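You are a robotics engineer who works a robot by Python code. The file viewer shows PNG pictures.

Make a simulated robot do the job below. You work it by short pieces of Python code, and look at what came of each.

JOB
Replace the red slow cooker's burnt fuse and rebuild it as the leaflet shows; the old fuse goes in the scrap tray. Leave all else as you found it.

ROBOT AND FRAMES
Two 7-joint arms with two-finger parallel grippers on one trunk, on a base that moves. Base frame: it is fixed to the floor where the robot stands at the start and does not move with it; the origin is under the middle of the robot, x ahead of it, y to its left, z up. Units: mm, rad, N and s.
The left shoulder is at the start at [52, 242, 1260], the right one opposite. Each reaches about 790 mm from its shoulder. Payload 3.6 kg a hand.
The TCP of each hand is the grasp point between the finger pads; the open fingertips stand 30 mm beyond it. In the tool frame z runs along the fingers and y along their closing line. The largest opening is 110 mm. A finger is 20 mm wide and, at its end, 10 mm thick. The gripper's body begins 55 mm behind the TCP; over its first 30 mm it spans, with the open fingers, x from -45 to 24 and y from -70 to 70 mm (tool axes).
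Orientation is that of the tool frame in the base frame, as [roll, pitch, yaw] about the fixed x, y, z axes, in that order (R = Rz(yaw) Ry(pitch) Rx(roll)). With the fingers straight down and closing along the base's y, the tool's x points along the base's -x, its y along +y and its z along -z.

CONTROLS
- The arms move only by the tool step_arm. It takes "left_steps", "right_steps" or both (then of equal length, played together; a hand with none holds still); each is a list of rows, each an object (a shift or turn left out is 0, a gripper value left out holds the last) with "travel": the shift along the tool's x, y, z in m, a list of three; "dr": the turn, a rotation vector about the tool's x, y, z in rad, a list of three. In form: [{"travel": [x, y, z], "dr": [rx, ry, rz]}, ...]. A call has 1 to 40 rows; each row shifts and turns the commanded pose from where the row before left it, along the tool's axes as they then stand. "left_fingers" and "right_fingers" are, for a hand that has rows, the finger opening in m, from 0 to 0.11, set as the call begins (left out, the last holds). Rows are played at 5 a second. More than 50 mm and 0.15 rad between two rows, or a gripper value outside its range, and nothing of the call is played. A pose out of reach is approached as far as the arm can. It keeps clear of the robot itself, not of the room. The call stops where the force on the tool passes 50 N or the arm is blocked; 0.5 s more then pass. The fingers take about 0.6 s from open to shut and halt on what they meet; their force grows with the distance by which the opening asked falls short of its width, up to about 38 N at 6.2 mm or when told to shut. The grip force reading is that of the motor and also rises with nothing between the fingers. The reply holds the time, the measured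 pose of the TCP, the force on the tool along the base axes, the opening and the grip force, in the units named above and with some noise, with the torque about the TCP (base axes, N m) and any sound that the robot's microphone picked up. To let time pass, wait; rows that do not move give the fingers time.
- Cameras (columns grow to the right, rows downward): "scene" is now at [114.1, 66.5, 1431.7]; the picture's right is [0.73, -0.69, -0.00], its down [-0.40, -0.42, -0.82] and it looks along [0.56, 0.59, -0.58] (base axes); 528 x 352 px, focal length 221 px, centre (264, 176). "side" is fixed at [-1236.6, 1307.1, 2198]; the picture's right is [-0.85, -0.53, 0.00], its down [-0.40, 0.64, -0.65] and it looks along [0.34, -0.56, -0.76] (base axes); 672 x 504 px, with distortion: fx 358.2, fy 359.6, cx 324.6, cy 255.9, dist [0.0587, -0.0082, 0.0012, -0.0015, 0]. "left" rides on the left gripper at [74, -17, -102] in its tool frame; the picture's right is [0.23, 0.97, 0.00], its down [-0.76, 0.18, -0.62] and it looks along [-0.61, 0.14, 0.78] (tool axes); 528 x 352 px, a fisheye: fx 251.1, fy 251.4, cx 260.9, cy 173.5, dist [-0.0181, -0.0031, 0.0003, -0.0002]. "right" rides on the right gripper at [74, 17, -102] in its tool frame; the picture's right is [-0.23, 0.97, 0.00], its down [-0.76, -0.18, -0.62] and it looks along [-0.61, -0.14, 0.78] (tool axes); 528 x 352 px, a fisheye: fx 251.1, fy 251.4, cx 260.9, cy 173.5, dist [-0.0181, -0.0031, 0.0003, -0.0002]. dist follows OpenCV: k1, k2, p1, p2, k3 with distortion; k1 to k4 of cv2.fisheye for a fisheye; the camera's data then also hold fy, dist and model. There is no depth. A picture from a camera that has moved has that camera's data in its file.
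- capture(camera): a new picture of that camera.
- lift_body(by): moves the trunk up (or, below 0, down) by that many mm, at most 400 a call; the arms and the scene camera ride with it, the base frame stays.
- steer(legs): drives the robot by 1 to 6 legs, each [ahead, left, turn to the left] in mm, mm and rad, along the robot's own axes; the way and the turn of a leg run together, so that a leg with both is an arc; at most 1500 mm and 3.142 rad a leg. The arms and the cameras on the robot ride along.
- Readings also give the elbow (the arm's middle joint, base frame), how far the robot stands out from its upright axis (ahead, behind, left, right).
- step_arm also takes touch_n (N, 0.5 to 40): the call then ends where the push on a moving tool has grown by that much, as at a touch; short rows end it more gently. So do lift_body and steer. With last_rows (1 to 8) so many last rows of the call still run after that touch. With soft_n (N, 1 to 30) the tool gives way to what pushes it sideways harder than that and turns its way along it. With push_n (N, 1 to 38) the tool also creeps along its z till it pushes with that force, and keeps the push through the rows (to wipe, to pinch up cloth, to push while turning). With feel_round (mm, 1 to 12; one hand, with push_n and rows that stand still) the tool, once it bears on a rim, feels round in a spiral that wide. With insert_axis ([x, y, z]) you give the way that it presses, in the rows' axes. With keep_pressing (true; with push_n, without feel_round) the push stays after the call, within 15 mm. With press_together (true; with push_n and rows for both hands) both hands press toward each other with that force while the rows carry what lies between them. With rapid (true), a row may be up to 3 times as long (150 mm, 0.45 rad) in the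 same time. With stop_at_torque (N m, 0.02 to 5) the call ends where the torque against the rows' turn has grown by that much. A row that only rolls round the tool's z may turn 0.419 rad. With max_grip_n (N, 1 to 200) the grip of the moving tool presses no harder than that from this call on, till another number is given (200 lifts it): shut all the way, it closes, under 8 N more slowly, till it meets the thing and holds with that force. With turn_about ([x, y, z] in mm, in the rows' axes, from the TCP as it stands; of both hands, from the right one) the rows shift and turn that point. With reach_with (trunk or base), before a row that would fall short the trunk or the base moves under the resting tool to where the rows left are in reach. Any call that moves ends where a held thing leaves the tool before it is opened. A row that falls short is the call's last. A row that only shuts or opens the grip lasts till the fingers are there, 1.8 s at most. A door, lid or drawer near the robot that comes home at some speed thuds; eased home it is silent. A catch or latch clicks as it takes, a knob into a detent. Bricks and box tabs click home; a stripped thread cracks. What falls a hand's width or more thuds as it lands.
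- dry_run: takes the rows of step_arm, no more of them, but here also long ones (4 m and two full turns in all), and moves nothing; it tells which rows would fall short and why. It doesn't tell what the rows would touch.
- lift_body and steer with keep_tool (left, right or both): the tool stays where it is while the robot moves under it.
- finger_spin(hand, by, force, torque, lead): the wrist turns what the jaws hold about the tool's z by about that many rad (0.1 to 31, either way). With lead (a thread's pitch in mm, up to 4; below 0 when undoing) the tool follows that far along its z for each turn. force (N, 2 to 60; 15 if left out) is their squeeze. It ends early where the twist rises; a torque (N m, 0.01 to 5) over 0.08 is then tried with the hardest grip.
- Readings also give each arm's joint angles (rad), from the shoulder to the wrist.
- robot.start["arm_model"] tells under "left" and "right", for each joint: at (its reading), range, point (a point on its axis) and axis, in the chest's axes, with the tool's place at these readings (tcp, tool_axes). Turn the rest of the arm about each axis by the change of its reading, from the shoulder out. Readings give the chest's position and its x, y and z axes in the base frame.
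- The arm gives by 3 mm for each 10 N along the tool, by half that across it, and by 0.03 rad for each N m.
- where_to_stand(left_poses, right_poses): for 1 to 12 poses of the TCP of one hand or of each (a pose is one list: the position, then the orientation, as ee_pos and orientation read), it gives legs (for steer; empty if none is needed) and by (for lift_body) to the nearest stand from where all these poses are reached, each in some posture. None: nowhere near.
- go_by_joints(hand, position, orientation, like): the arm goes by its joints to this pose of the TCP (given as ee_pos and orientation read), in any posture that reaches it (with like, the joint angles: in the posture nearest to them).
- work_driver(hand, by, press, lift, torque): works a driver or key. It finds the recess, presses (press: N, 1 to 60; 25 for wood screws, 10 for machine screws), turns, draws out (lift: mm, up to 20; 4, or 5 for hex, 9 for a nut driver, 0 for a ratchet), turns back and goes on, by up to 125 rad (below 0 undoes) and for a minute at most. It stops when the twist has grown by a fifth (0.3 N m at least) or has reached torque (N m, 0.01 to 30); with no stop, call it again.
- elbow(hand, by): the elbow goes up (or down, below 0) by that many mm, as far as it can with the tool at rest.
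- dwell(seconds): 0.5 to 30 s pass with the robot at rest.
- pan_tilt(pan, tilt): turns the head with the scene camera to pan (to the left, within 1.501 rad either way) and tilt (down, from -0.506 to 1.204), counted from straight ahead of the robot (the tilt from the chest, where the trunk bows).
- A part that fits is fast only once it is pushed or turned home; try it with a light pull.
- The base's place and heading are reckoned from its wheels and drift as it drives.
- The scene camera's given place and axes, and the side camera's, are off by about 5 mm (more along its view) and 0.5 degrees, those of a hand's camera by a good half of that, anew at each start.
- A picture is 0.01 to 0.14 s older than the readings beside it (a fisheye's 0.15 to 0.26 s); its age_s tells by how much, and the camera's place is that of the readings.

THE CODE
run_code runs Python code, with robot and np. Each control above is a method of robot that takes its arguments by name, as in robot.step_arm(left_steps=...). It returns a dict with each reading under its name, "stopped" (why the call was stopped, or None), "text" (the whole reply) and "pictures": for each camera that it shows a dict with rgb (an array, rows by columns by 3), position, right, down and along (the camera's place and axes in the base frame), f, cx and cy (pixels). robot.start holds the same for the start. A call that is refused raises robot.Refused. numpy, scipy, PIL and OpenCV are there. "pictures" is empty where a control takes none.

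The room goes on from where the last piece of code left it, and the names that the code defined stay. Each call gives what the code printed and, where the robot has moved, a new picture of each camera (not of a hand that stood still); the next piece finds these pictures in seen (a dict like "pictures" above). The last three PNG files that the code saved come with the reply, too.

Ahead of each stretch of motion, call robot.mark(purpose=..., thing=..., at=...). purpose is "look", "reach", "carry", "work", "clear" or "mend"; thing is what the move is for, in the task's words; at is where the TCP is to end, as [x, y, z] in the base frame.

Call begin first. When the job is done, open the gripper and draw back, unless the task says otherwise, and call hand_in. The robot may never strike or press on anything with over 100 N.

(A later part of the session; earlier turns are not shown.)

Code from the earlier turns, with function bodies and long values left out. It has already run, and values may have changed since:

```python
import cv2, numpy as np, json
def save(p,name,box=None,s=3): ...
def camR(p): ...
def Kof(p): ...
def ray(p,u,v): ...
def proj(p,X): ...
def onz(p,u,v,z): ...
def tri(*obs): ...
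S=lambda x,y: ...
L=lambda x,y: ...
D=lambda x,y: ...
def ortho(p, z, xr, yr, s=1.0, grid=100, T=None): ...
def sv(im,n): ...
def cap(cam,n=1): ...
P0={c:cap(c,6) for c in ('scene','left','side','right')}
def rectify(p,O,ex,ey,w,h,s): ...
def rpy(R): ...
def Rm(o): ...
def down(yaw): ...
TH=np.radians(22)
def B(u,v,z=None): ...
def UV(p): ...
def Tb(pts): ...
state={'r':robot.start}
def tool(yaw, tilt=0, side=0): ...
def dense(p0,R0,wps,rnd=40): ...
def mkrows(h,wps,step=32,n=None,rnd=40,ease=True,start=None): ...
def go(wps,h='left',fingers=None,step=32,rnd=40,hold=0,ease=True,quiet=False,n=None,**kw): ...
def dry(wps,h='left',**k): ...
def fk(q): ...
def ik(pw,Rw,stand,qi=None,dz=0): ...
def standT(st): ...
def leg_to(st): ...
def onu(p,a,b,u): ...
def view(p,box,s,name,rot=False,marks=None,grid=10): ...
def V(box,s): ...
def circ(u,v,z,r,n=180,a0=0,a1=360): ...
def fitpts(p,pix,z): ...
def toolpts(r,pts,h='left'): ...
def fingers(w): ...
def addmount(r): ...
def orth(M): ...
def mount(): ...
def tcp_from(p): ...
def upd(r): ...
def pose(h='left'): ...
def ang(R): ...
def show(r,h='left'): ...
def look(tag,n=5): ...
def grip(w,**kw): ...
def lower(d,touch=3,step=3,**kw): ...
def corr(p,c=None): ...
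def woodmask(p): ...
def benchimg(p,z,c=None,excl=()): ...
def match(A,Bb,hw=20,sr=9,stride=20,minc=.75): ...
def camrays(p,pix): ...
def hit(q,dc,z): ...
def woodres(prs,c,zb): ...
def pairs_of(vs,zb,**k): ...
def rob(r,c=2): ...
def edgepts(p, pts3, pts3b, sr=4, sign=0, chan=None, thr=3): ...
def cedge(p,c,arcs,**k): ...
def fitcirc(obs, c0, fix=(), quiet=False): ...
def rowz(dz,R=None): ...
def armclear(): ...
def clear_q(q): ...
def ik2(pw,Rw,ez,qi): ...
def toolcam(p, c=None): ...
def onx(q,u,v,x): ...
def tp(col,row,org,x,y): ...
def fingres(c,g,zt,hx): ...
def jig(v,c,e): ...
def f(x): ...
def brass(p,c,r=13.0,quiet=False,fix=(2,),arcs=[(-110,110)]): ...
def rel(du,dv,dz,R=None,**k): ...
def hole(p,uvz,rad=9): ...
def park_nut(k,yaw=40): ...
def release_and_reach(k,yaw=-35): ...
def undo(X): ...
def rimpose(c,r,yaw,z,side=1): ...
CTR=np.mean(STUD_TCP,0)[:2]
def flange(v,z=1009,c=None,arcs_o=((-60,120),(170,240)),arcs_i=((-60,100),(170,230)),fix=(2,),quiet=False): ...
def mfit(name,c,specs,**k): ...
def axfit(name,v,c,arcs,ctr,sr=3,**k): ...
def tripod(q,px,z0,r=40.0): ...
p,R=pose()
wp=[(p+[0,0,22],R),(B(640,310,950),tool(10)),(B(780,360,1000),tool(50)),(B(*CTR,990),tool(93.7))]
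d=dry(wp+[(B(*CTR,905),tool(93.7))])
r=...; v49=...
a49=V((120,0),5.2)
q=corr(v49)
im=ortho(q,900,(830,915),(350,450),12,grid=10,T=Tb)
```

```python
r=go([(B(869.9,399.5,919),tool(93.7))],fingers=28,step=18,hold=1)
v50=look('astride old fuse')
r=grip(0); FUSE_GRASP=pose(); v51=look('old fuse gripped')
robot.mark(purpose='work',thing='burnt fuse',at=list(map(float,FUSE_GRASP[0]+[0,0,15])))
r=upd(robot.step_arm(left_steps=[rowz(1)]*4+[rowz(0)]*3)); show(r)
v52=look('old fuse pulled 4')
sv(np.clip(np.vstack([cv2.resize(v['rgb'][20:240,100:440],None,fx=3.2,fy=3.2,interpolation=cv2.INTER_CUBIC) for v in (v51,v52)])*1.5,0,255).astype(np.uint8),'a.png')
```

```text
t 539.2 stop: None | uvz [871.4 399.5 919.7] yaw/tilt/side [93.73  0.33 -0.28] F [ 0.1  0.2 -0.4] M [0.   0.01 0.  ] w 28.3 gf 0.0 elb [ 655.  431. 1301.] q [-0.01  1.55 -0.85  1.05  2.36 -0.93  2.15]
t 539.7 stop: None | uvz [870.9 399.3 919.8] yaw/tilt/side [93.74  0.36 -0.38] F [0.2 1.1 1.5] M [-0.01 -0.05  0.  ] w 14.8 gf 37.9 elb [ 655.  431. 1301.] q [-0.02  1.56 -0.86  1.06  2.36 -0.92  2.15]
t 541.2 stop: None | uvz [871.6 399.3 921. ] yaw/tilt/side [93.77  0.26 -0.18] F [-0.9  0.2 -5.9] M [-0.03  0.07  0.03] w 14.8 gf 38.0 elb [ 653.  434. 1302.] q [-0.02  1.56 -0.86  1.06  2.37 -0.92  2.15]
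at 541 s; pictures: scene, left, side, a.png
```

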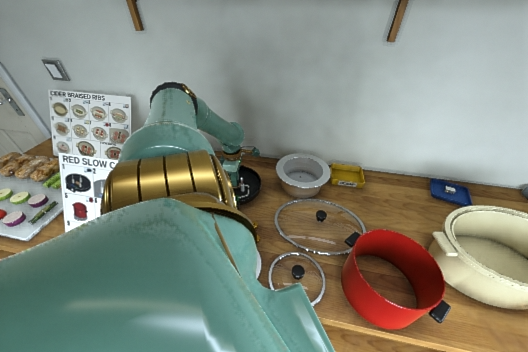

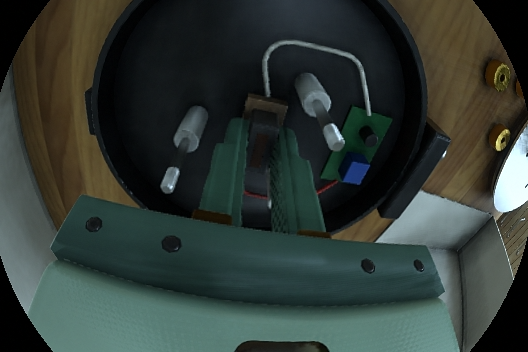

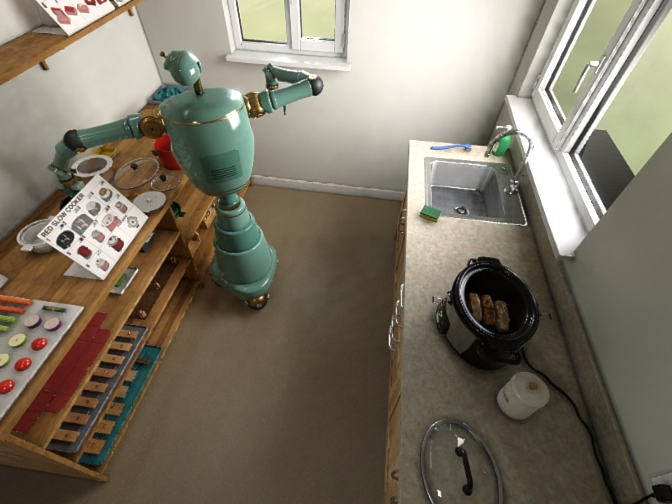

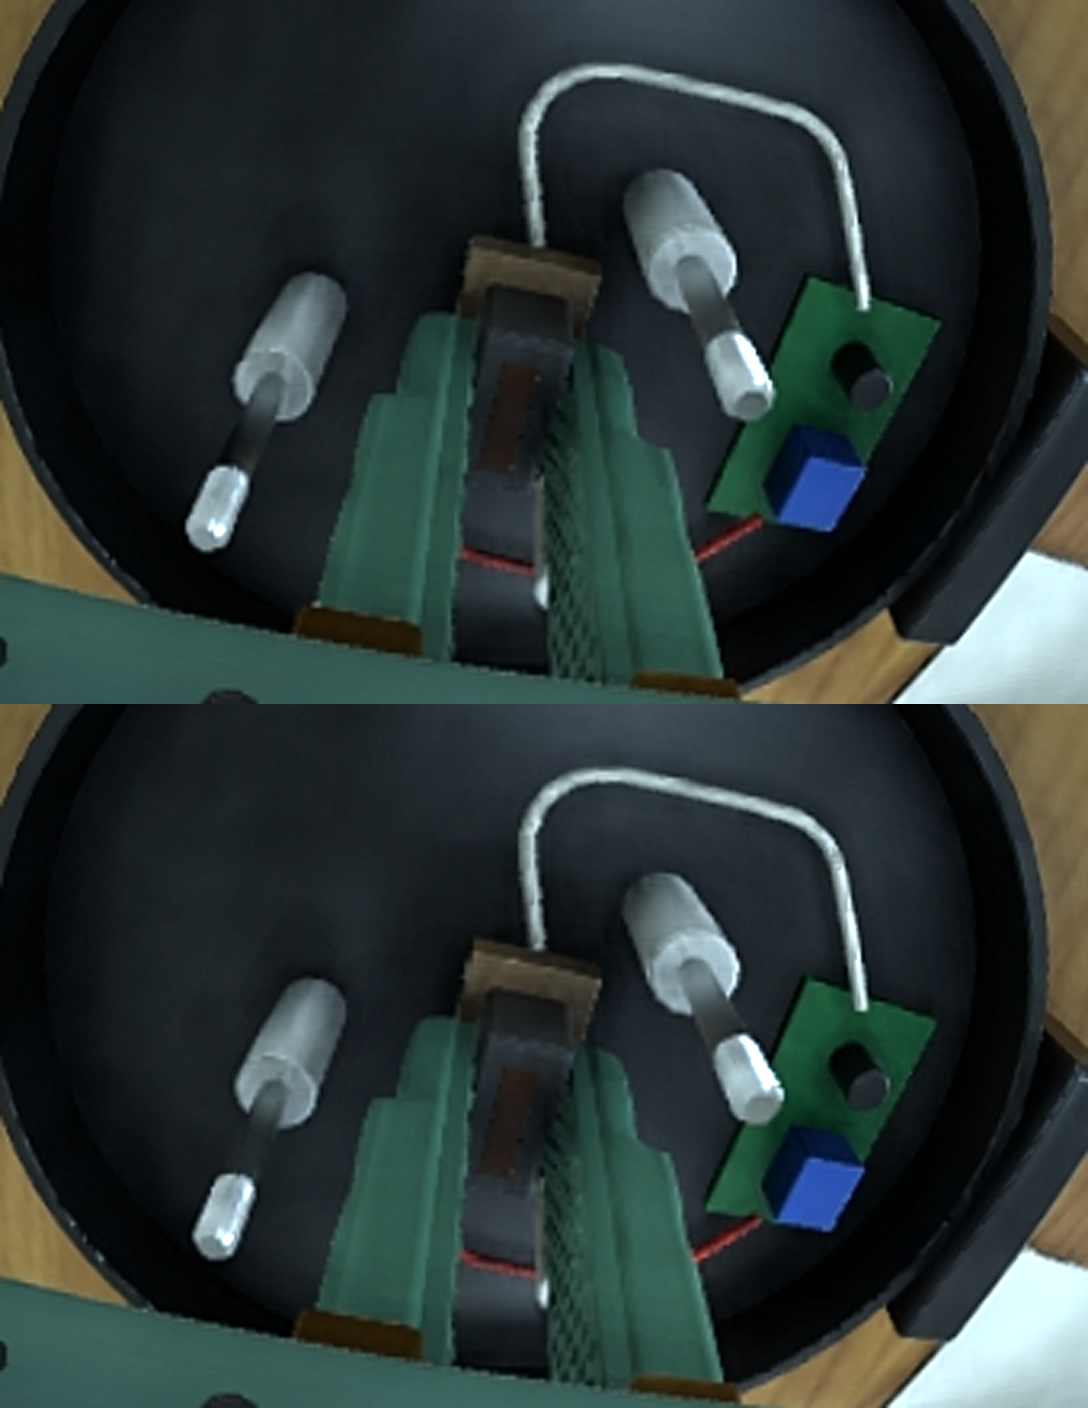

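```python
r=upd(robot.step_arm(left_steps=[rowz(1)]*3+[rowz(0)]*4)); show(r); print([l for l in r['text'].split('\n') if 'left_mean' in l])
v53=look('old fuse pulled 7')
sv(np.clip(np.vstack([cv2.resize(v['rgb'][20:240,80:528],None,fx=3.2,fy=3.2,interpolation=cv2.INTER_CUBIC) for v in (v51,v53)])*1.5,0,255).astype(np.uint8),'a.png')
```

```text
t 542.7 stop: None | uvz [870.6 398.1 922.9] yaw/tilt/side [93.73  0.25 -0.11] F [ 0.   0.3 -6.6] M [0.   0.01 0.  ] w 14.8 gf 38.0 elb [ 655.  432. 1302.] q [-0.02  1.57 -0.86  1.07  2.38 -0.92  2.15]
['left_mean force: [-0.59, -0.47, -6.49]']
at 543 s; pictures: scene, side, a.png
```

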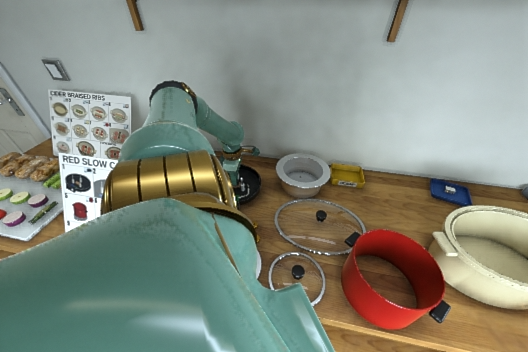

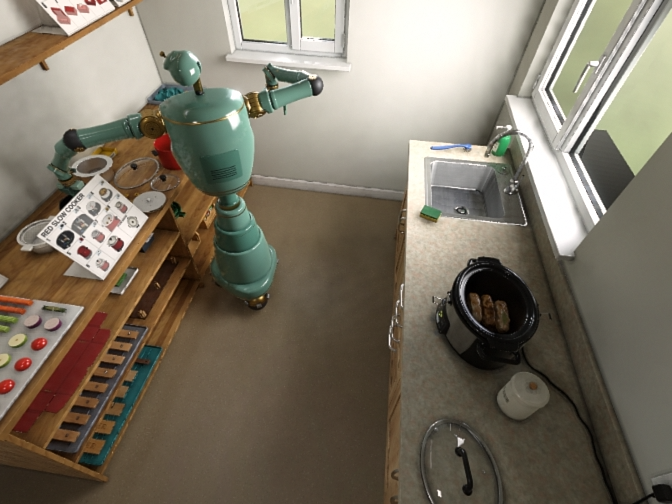

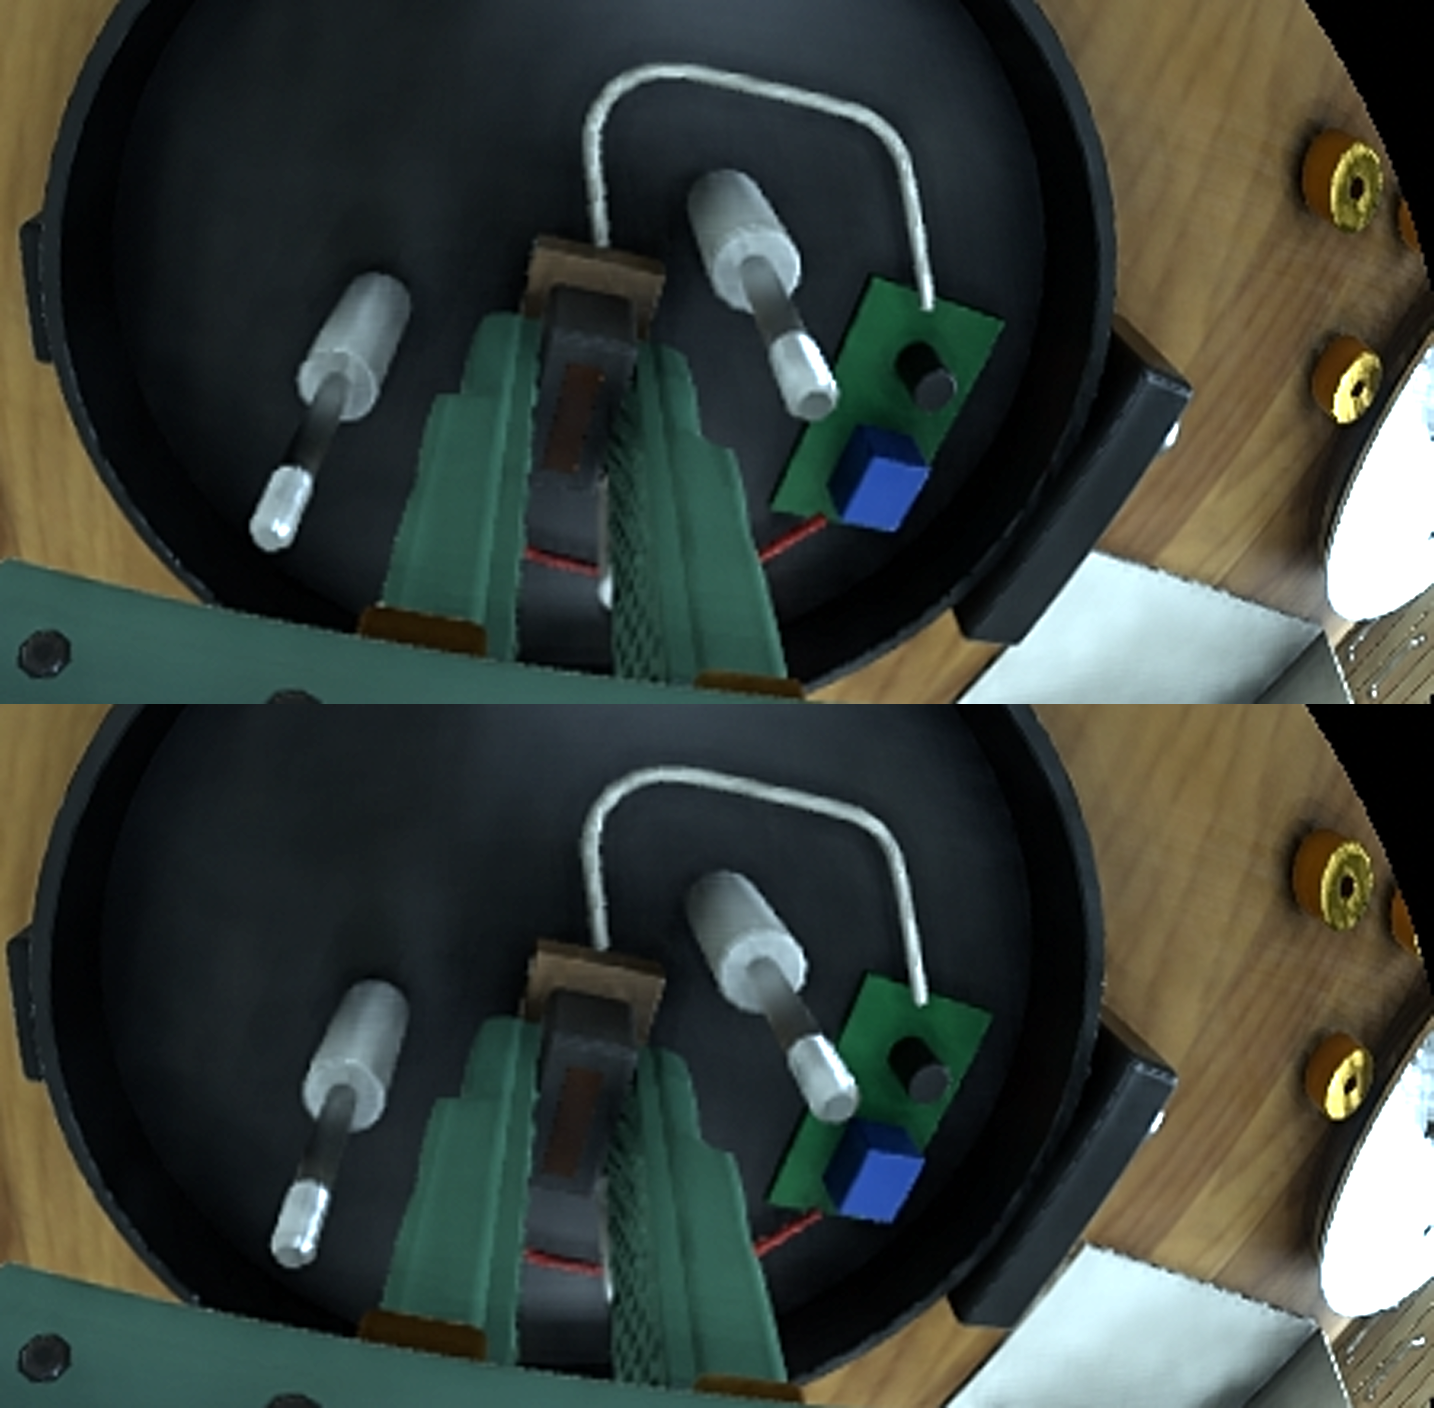

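```python
robot.mark(purpose='work',thing='burnt fuse',at=list(map(float,FUSE_GRASP[0])))
r=upd(robot.step_arm(left_steps=[rowz(-1.75)]*4+[rowz(0)]*2)); show(r)
v54=look('base back down')
r=upd(robot.step_arm(left_steps=[{'dr':[0,.02,0]}]*4+[{'travel':[0,0,0]}]*3,turn_about=[-15,0,35.5])); show(r); print([l for l in r['text'].split('\n') if 'left_mean' in l])
v55=look('rock 4.6')
sv(np.clip(np.vstack([cv2.resize(v['rgb'][20:240,80:528],None,fx=3.2,fy=3.2,interpolation=cv2.INTER_CUBIC) for v in (v54,v55)])*1.5,0,255).astype(np.uint8),'a.png')
```

```text
t 544.0 stop: None | uvz [871.8 400.4 919.3] yaw/tilt/side [93.84  0.23 -0.43] F [2.4 0.3 1.2] M [ 0.01 -0.07  0.04] w 14.8 gf 38.5 elb [ 654.  430. 1304.] q [-0.01  1.55 -0.85  1.05  2.36 -0.92  2.15]
t 545.5 stop: None | uvz [870.7 402.7 920.9] yaw/tilt/side [93.75 -4.22 -0.34] F [2.4 0.3 1.2] M [ 0.19 -0.11  0.  ] w 14.8 gf 38.2 elb [ 654.  433. 1304.] q [-0.05  1.57 -0.88  1.02  2.56 -0.88  1.98]
['left_mean force: [1.85, 1.79, 1.45]']
at 546 s; pictures: scene, left, side, a.png
```

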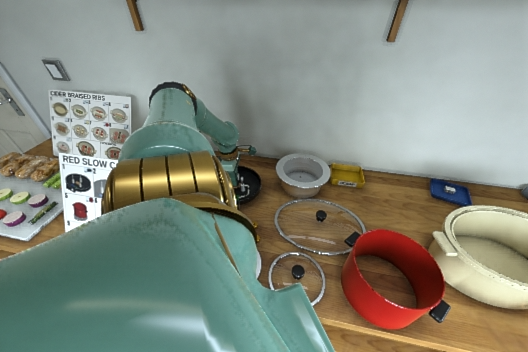

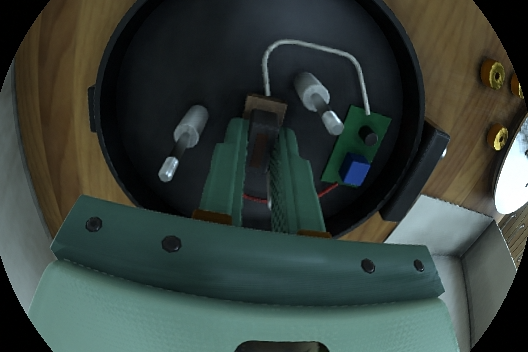

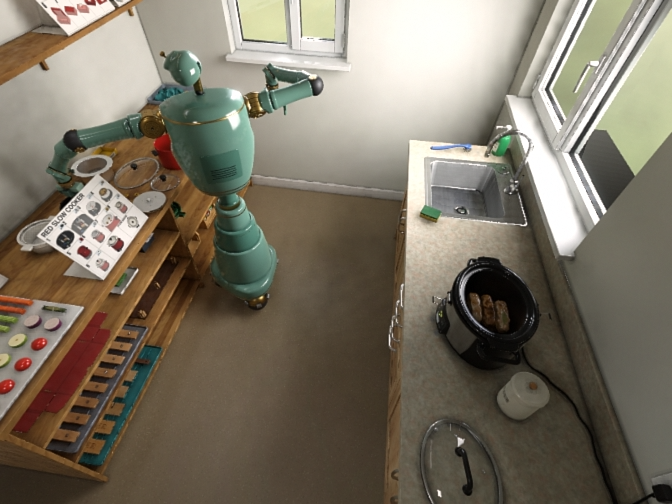

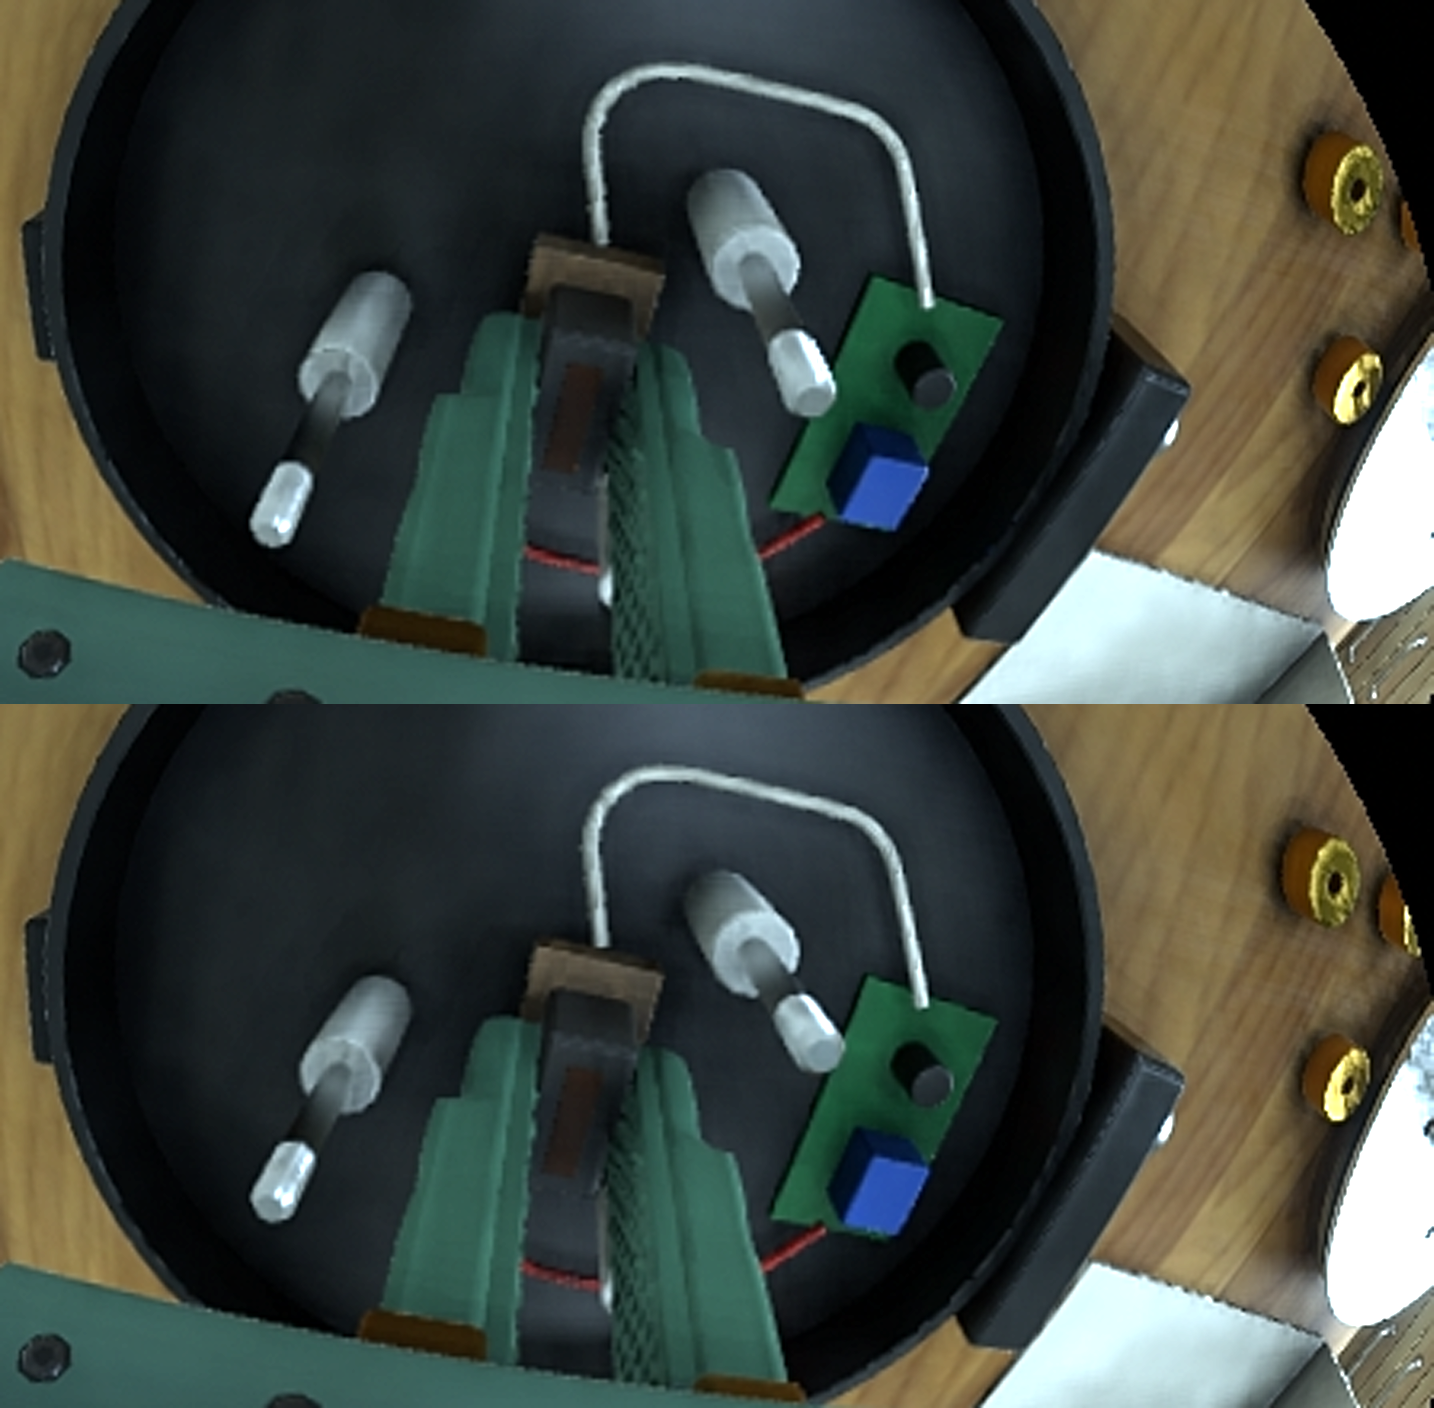

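```python
r=upd(robot.step_arm(left_steps=[{'dr':[0,.02,0]}]*4+[{'travel':[0,0,0]}]*3,turn_about=[-15,0,35.5])); show(r); print([l for l in r['text'].split('\n') if 'left_mean' in l])
v56=look('rock 9')
sv(np.clip(np.vstack([cv2.resize(v['rgb'][20:240,80:528],None,fx=3.2,fy=3.2,interpolation=cv2.INTER_CUBIC) for v in (v55,v56)])*1.5,0,255).astype(np.uint8),'a.png')
```

```text
t 547.0 stop: None | uvz [870.9 406.8 922.3] yaw/tilt/side [93.71 -8.91 -0.63] F [2.3 0.9 2. ] M [ 0.12 -0.1  -0.01] w 14.8 gf 38.1 elb [ 651.  433. 1303.] q [-0.09  1.58 -0.91  1.    2.78 -0.86  1.79]
['left_mean force: [1.4, 2.16, 2.16]']
at 547 s; pictures: scene, left, side, a.png
```

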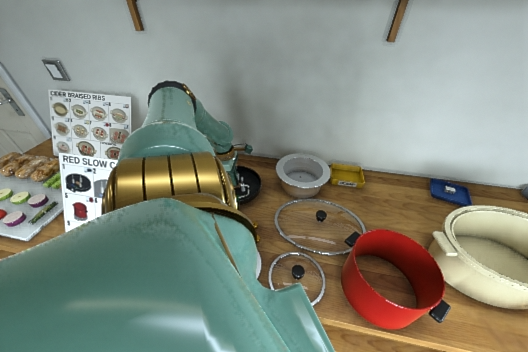

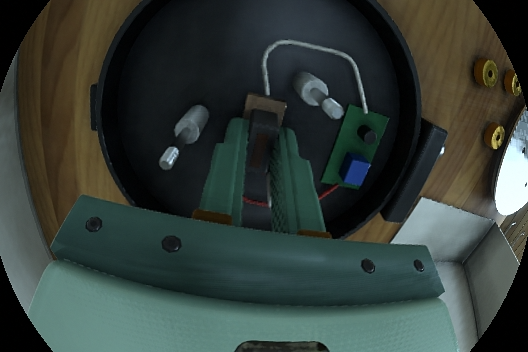

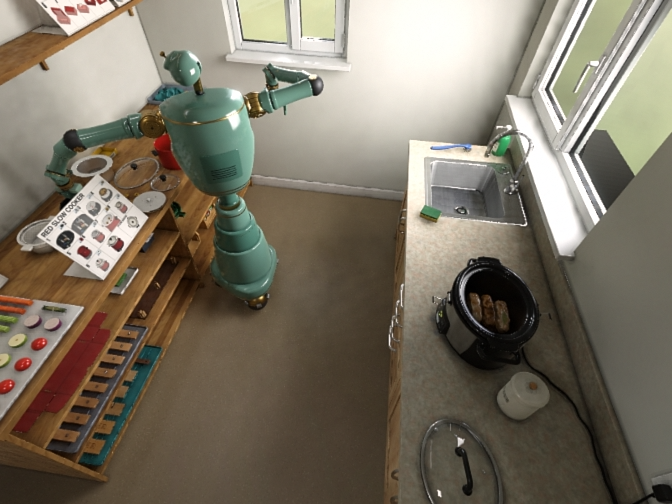

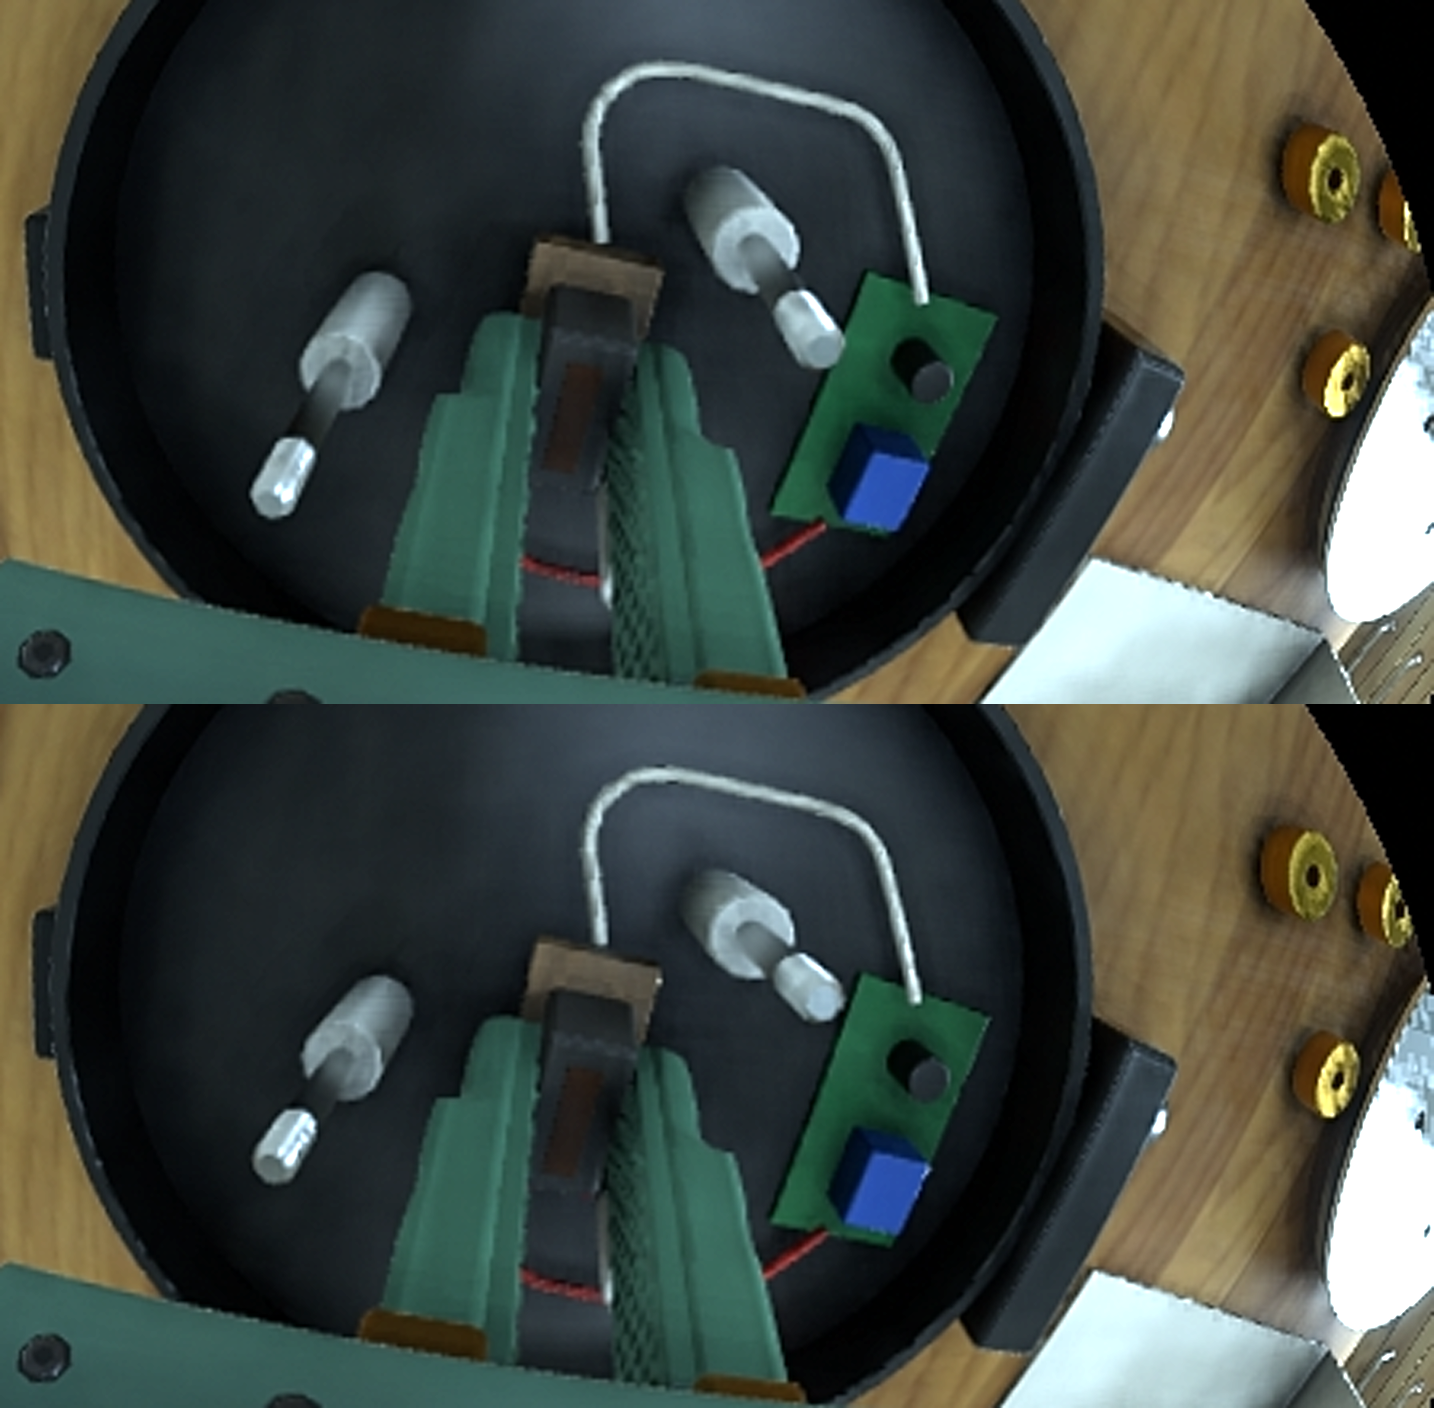

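```python
R=pose()[1]; up=list(map(float,R.T@np.array([0,0,.0012])))
r=upd(robot.step_arm(left_steps=[{'travel':up}]*2+[{'travel':up,'dr':[0,-.015,0]}]*3+[{'travel':[0,0,0]}]*3,turn_about=[0,0,35.5])); show(r); print([l for l in r['text'].split('\n') if 'left_mean' in l])
v57=look('rock+pull')
sv(np.clip(np.vstack([cv2.resize(v['rgb'][20:240,80:528],None,fx=3.2,fy=3.2,interpolation=cv2.INTER_CUBIC) for v in (v56,v57)])*1.5,0,255).astype(np.uint8),'a.png')
```

```text
t 548.7 stop: None | uvz [869.5 402.7 927.8] yaw/tilt/side [93.91 -6.4   0.17] F [-0.4 -0.3  0.2] M [-0.01  0.04 -0.01] w 14.8 gf 38.3 elb [ 655.  435. 1311.] q [-0.08  1.59 -0.89  1.03  2.68 -0.87  1.89]
  >> heard: pop
['left_mean force: [-0.13, 0.36, 0.2]']
at 549 s; pictures: scene, left, side, a.png
```

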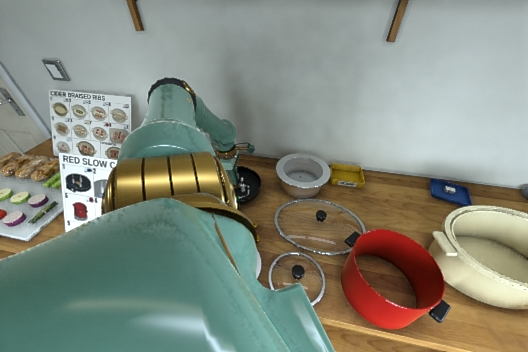

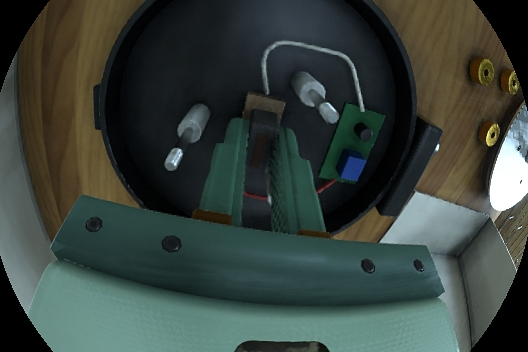

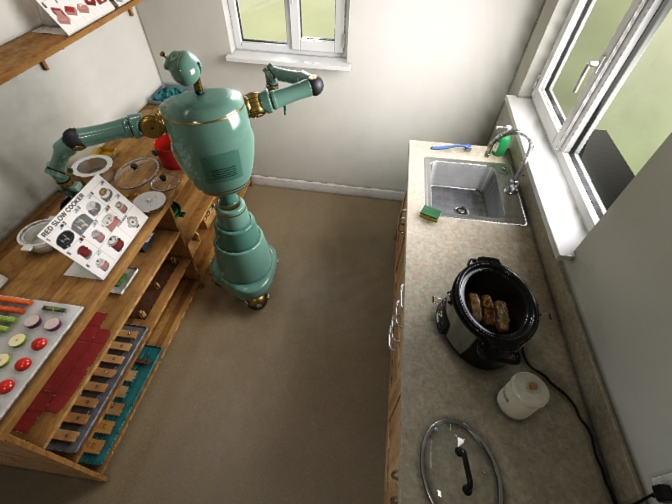

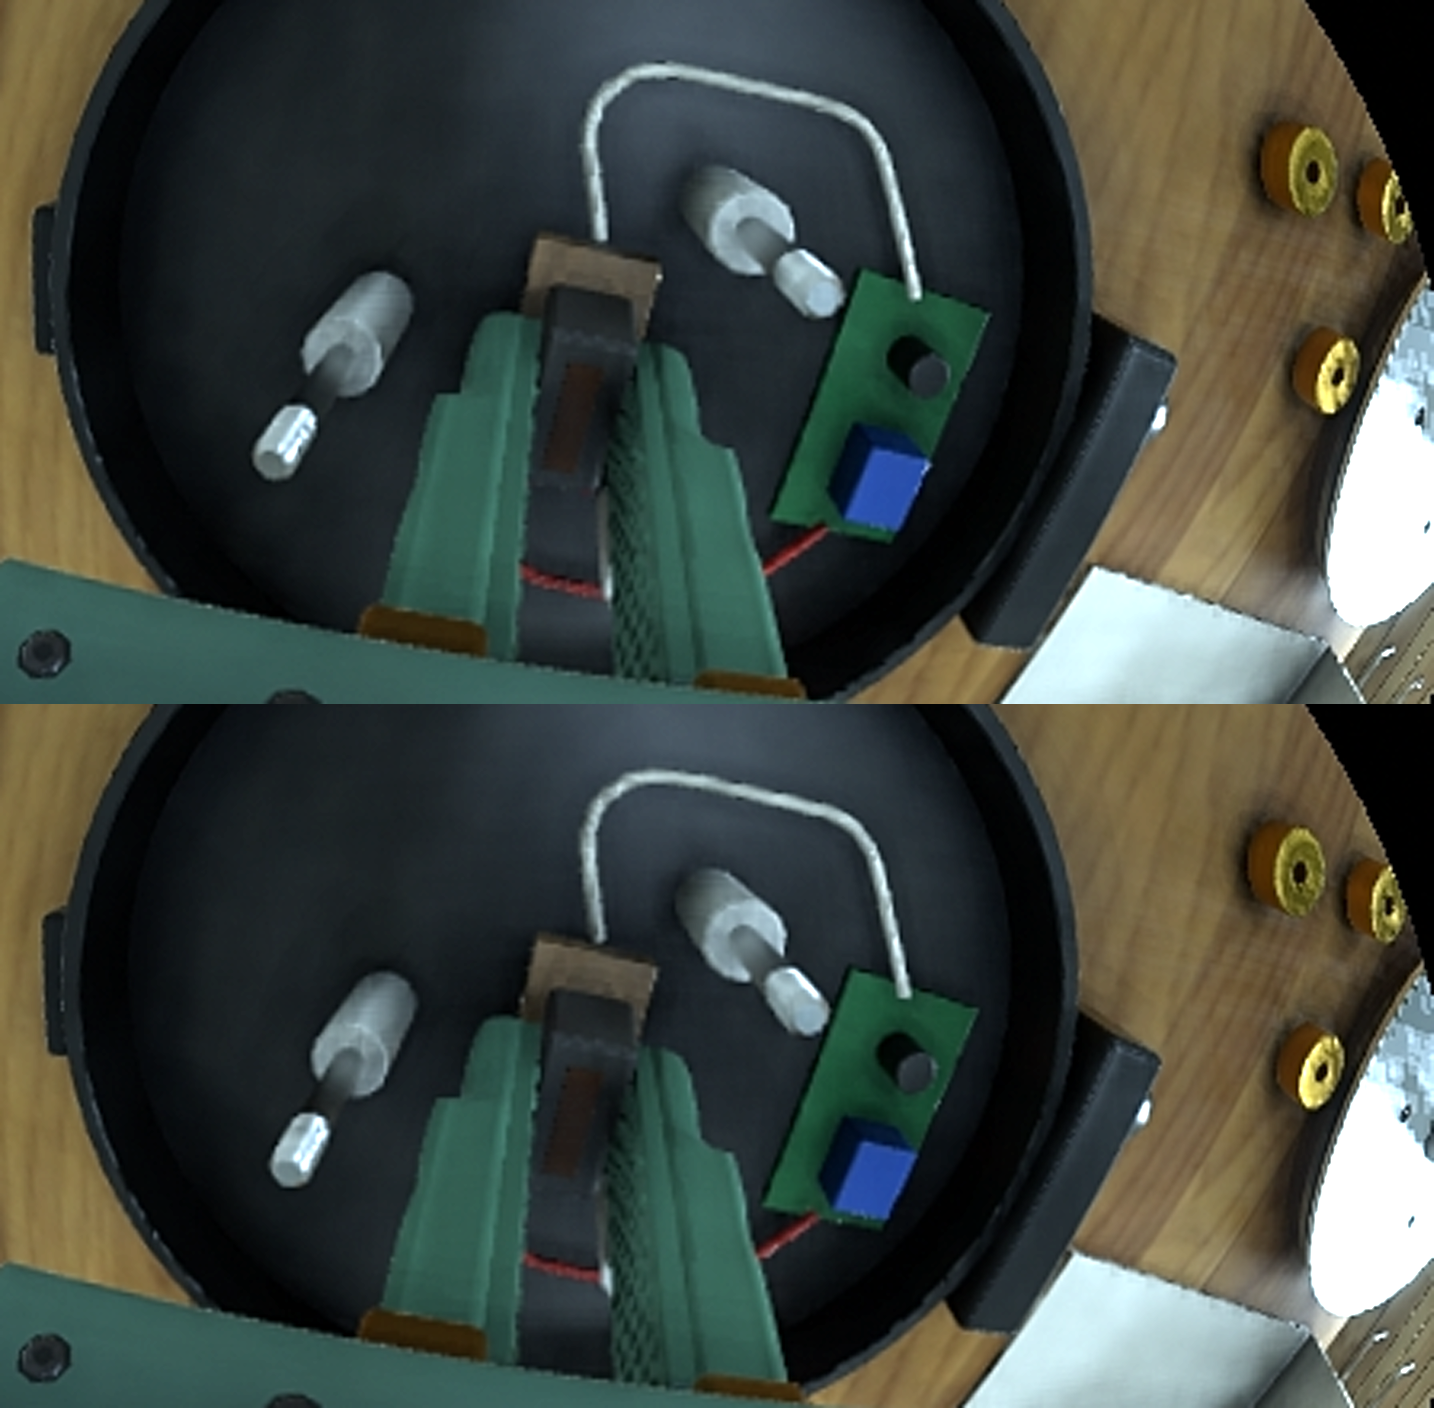

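```python
robot.mark(purpose='carry',thing='burnt fuse',at=list(map(float,B(1008,-42,905))))
r=go([(B(870,400,945),tool(93.7)),(B(870,400,1075),tool(93.7))],step=22,hold=2)
v58=look('socket from above')
view(corr(v58),(190,20,340,140),9,'a.png')
q=toolcam(v58); print('plate corners',onx(q,81,195,24),onx(q,430,245,24),onx(q,52,259,24),onx(q,444,297,24),onx(q,30,320,24))
Sc4=cap('scene',6); view(Sc4,(420,170,490,215),16,'b.png')
print('floor/wall',[UV(onz(P0['side'],*p,0)).round(0) for p in [(300,190),(390,200),(392,300),(385,440),(200,290),(104,482)]])
sv(ortho(corr(v58),864,(850,1150),(-550,300),1.7,grid=50,T=Tb),'c.png')
for tg in [(1008,-42),(1005,-432)]:
    r_=robot.where_to_stand(left_poses=[list(B(*tg,z))+list(rpy(tool(75))) for z in (900,980)]); print(r_['legs'],r_['by'])
```

```text
t 551.2 stop: None | uvz [ 870.2  401.3 1073.2] yaw/tilt/side [93.42 -0.03 -0.32] F [ 0.1 -0.2 -0.9] M [-0.05  0.   -0.01] w 14.8 gf 38.2 elb [ 632.  446. 1426.] q [ 0.25  1.95 -1.08  1.34  2.57 -1.07  2.2 ]
plate corners [ 24. -54. -59.] [ 24.   55.7 -58.6] [ 24.  -52.  -79.6] [ 24.   51.8 -79.2] [ 24.  -51.4 -95.5]
floor/wall [array([  40., -985.,    0.]), array([-821., -984.,    0.]), array([-893.,  135.,    0.]), array([-895., 1071.,    0.]), array([523., 285.,   0.]), array([ 519., 1492.,    0.])]
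[[225.0, -75.0, 0.0]] -300.0
[[450.0, -225.0, 0.0]] -300.0
at 551 s; pictures: scene, left, side, a.png, b.png, c.png
```

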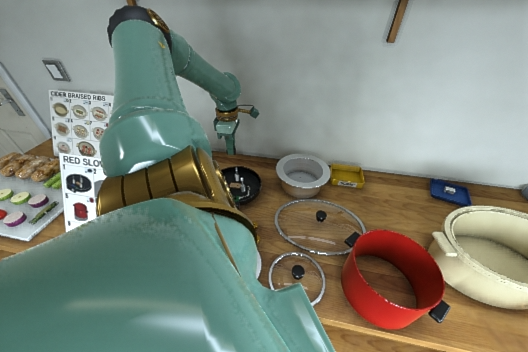

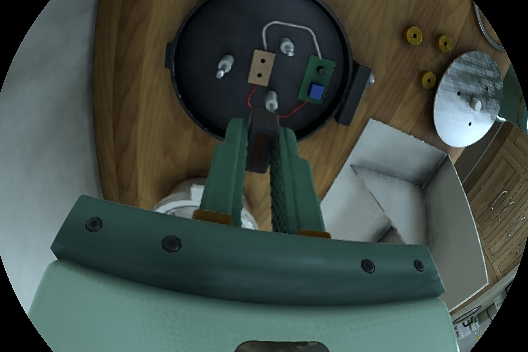

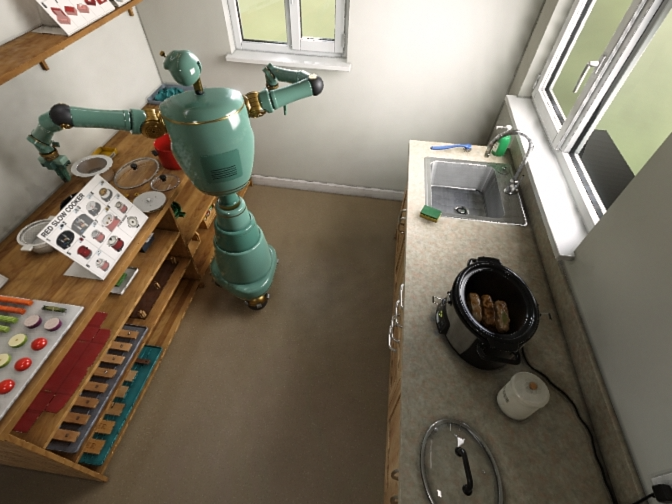

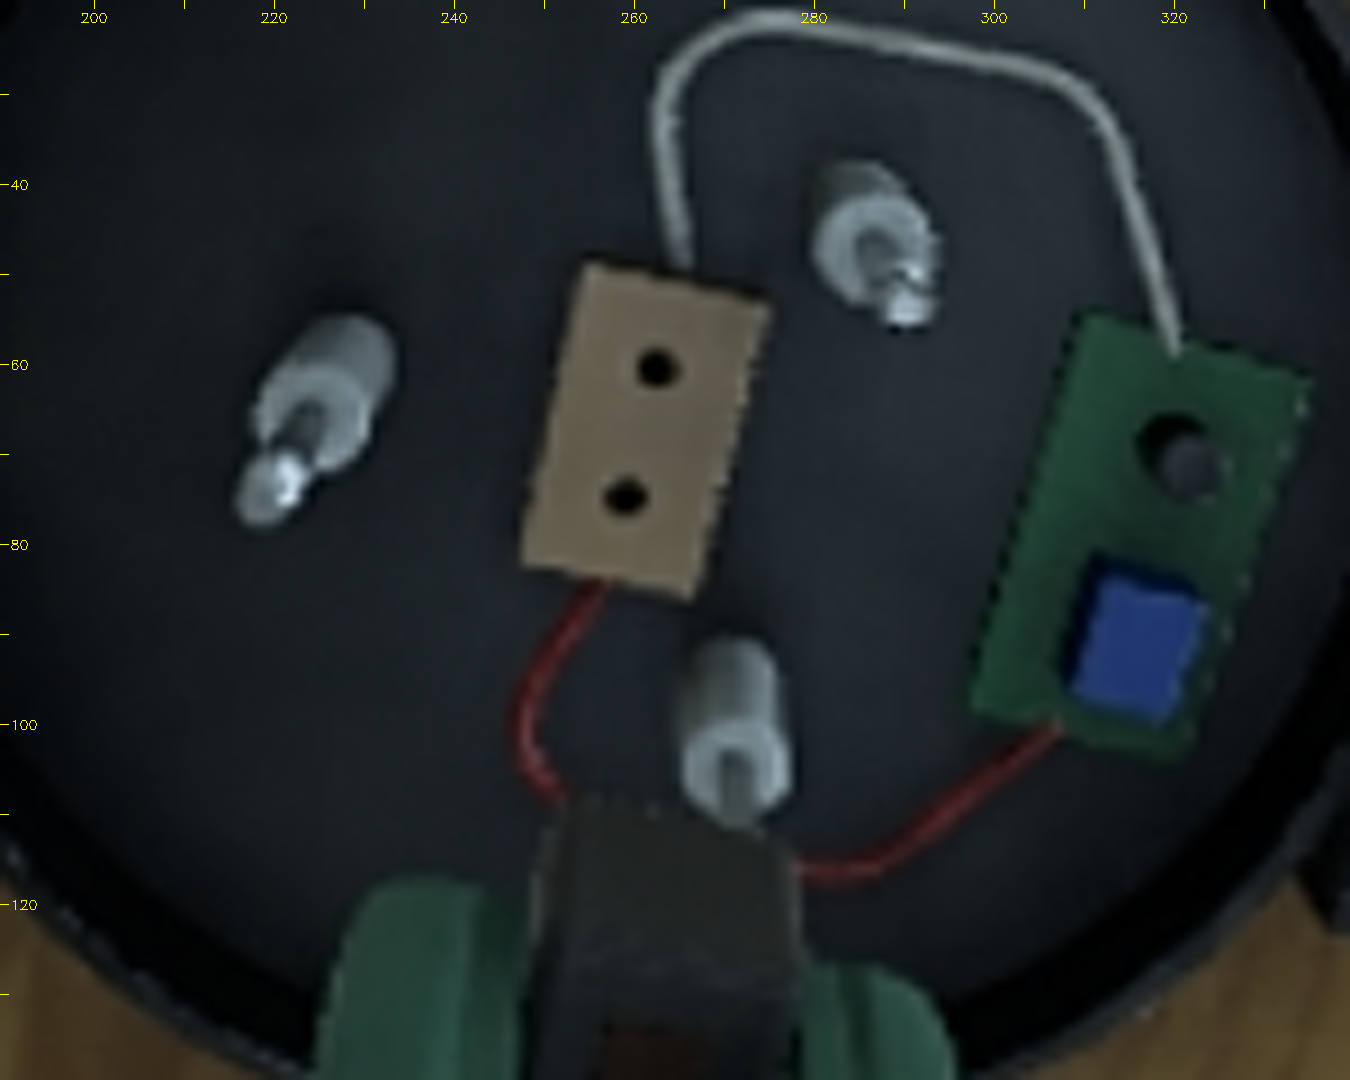

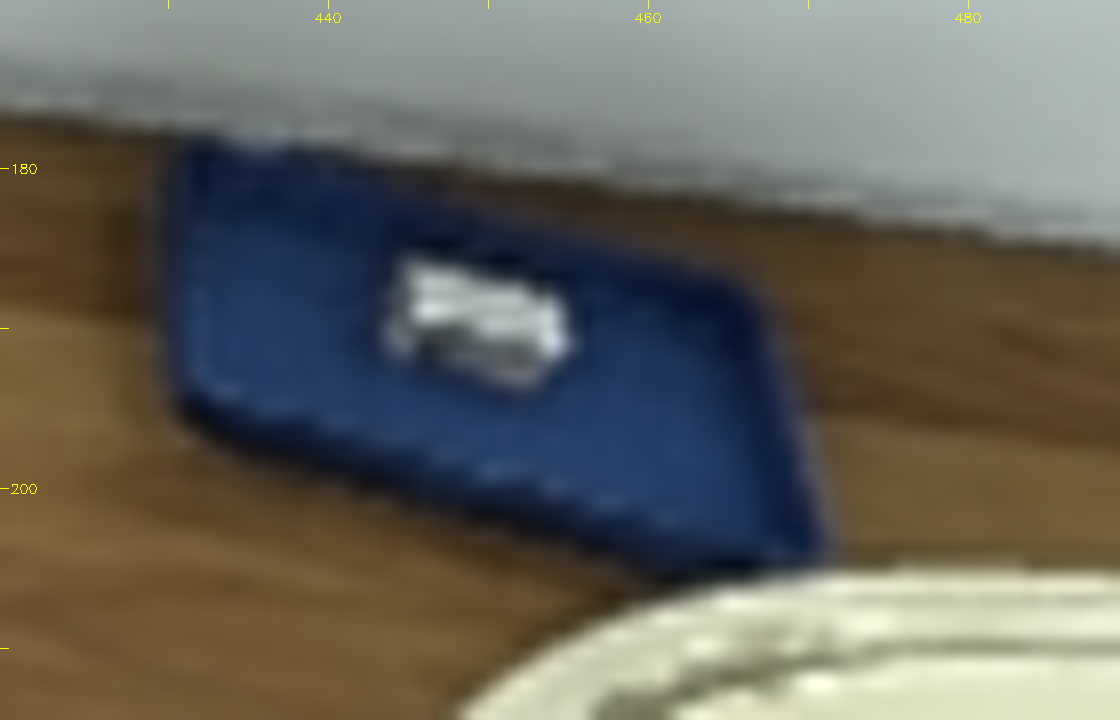

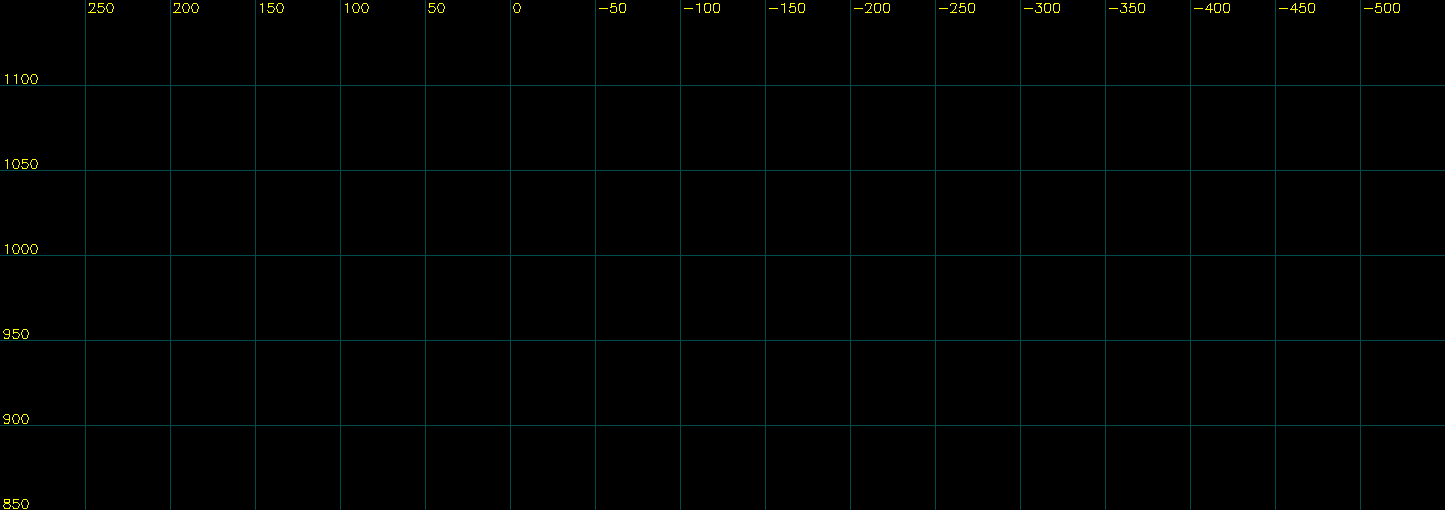

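```python
HOME=state['r']['robot x, y, heading']; print(HOME,state['r']['trunk travel left (down, up)'])
HOME_Q=np.array(state['r']['left_joint angles']); HOME_TRUNK=state['r']['trunk travel left (down, up)'][0]
leg=leg_to((212,-5,-80)); print(leg)
r=upd(robot.steer(legs=[leg])); show(r); print(UV(r['robot x, y, heading'][:2]),np.degrees(r['robot x, y, heading'][2]-TH))
EPOCH=2
v59=look('over scrap')
sv(ortho(corr(v59),866,(850,1150),(-300,200),2.8,grid=50,T=Tb),'a.png')
sv(ortho(corr(v59),900,(850,1150),(-300,200),2.8,grid=50,T=Tb),'b.png')
```

```text
[74.0, 227.5, -0.622] [-443.0, 320.0]
[197.76731165647138, -13.856277159057608, -0.3902909661567112]
t 554.2 stop: None | uvz [ 954.4  -80.5 1074.2] yaw/tilt/side [70.57 -0.11 -0.25] F [-0.6  1.   0.9] M [-0.04 -0.01  0.02] w 14.8 gf 38.0 elb [ 751.   56. 1422.] q [ 0.25  1.95 -1.08  1.34  2.57 -1.07  2.2 ]
[217.053  -2.275] -80.61358244188321
at 554 s; pictures: scene, right, left, side, a.png, b.png
```

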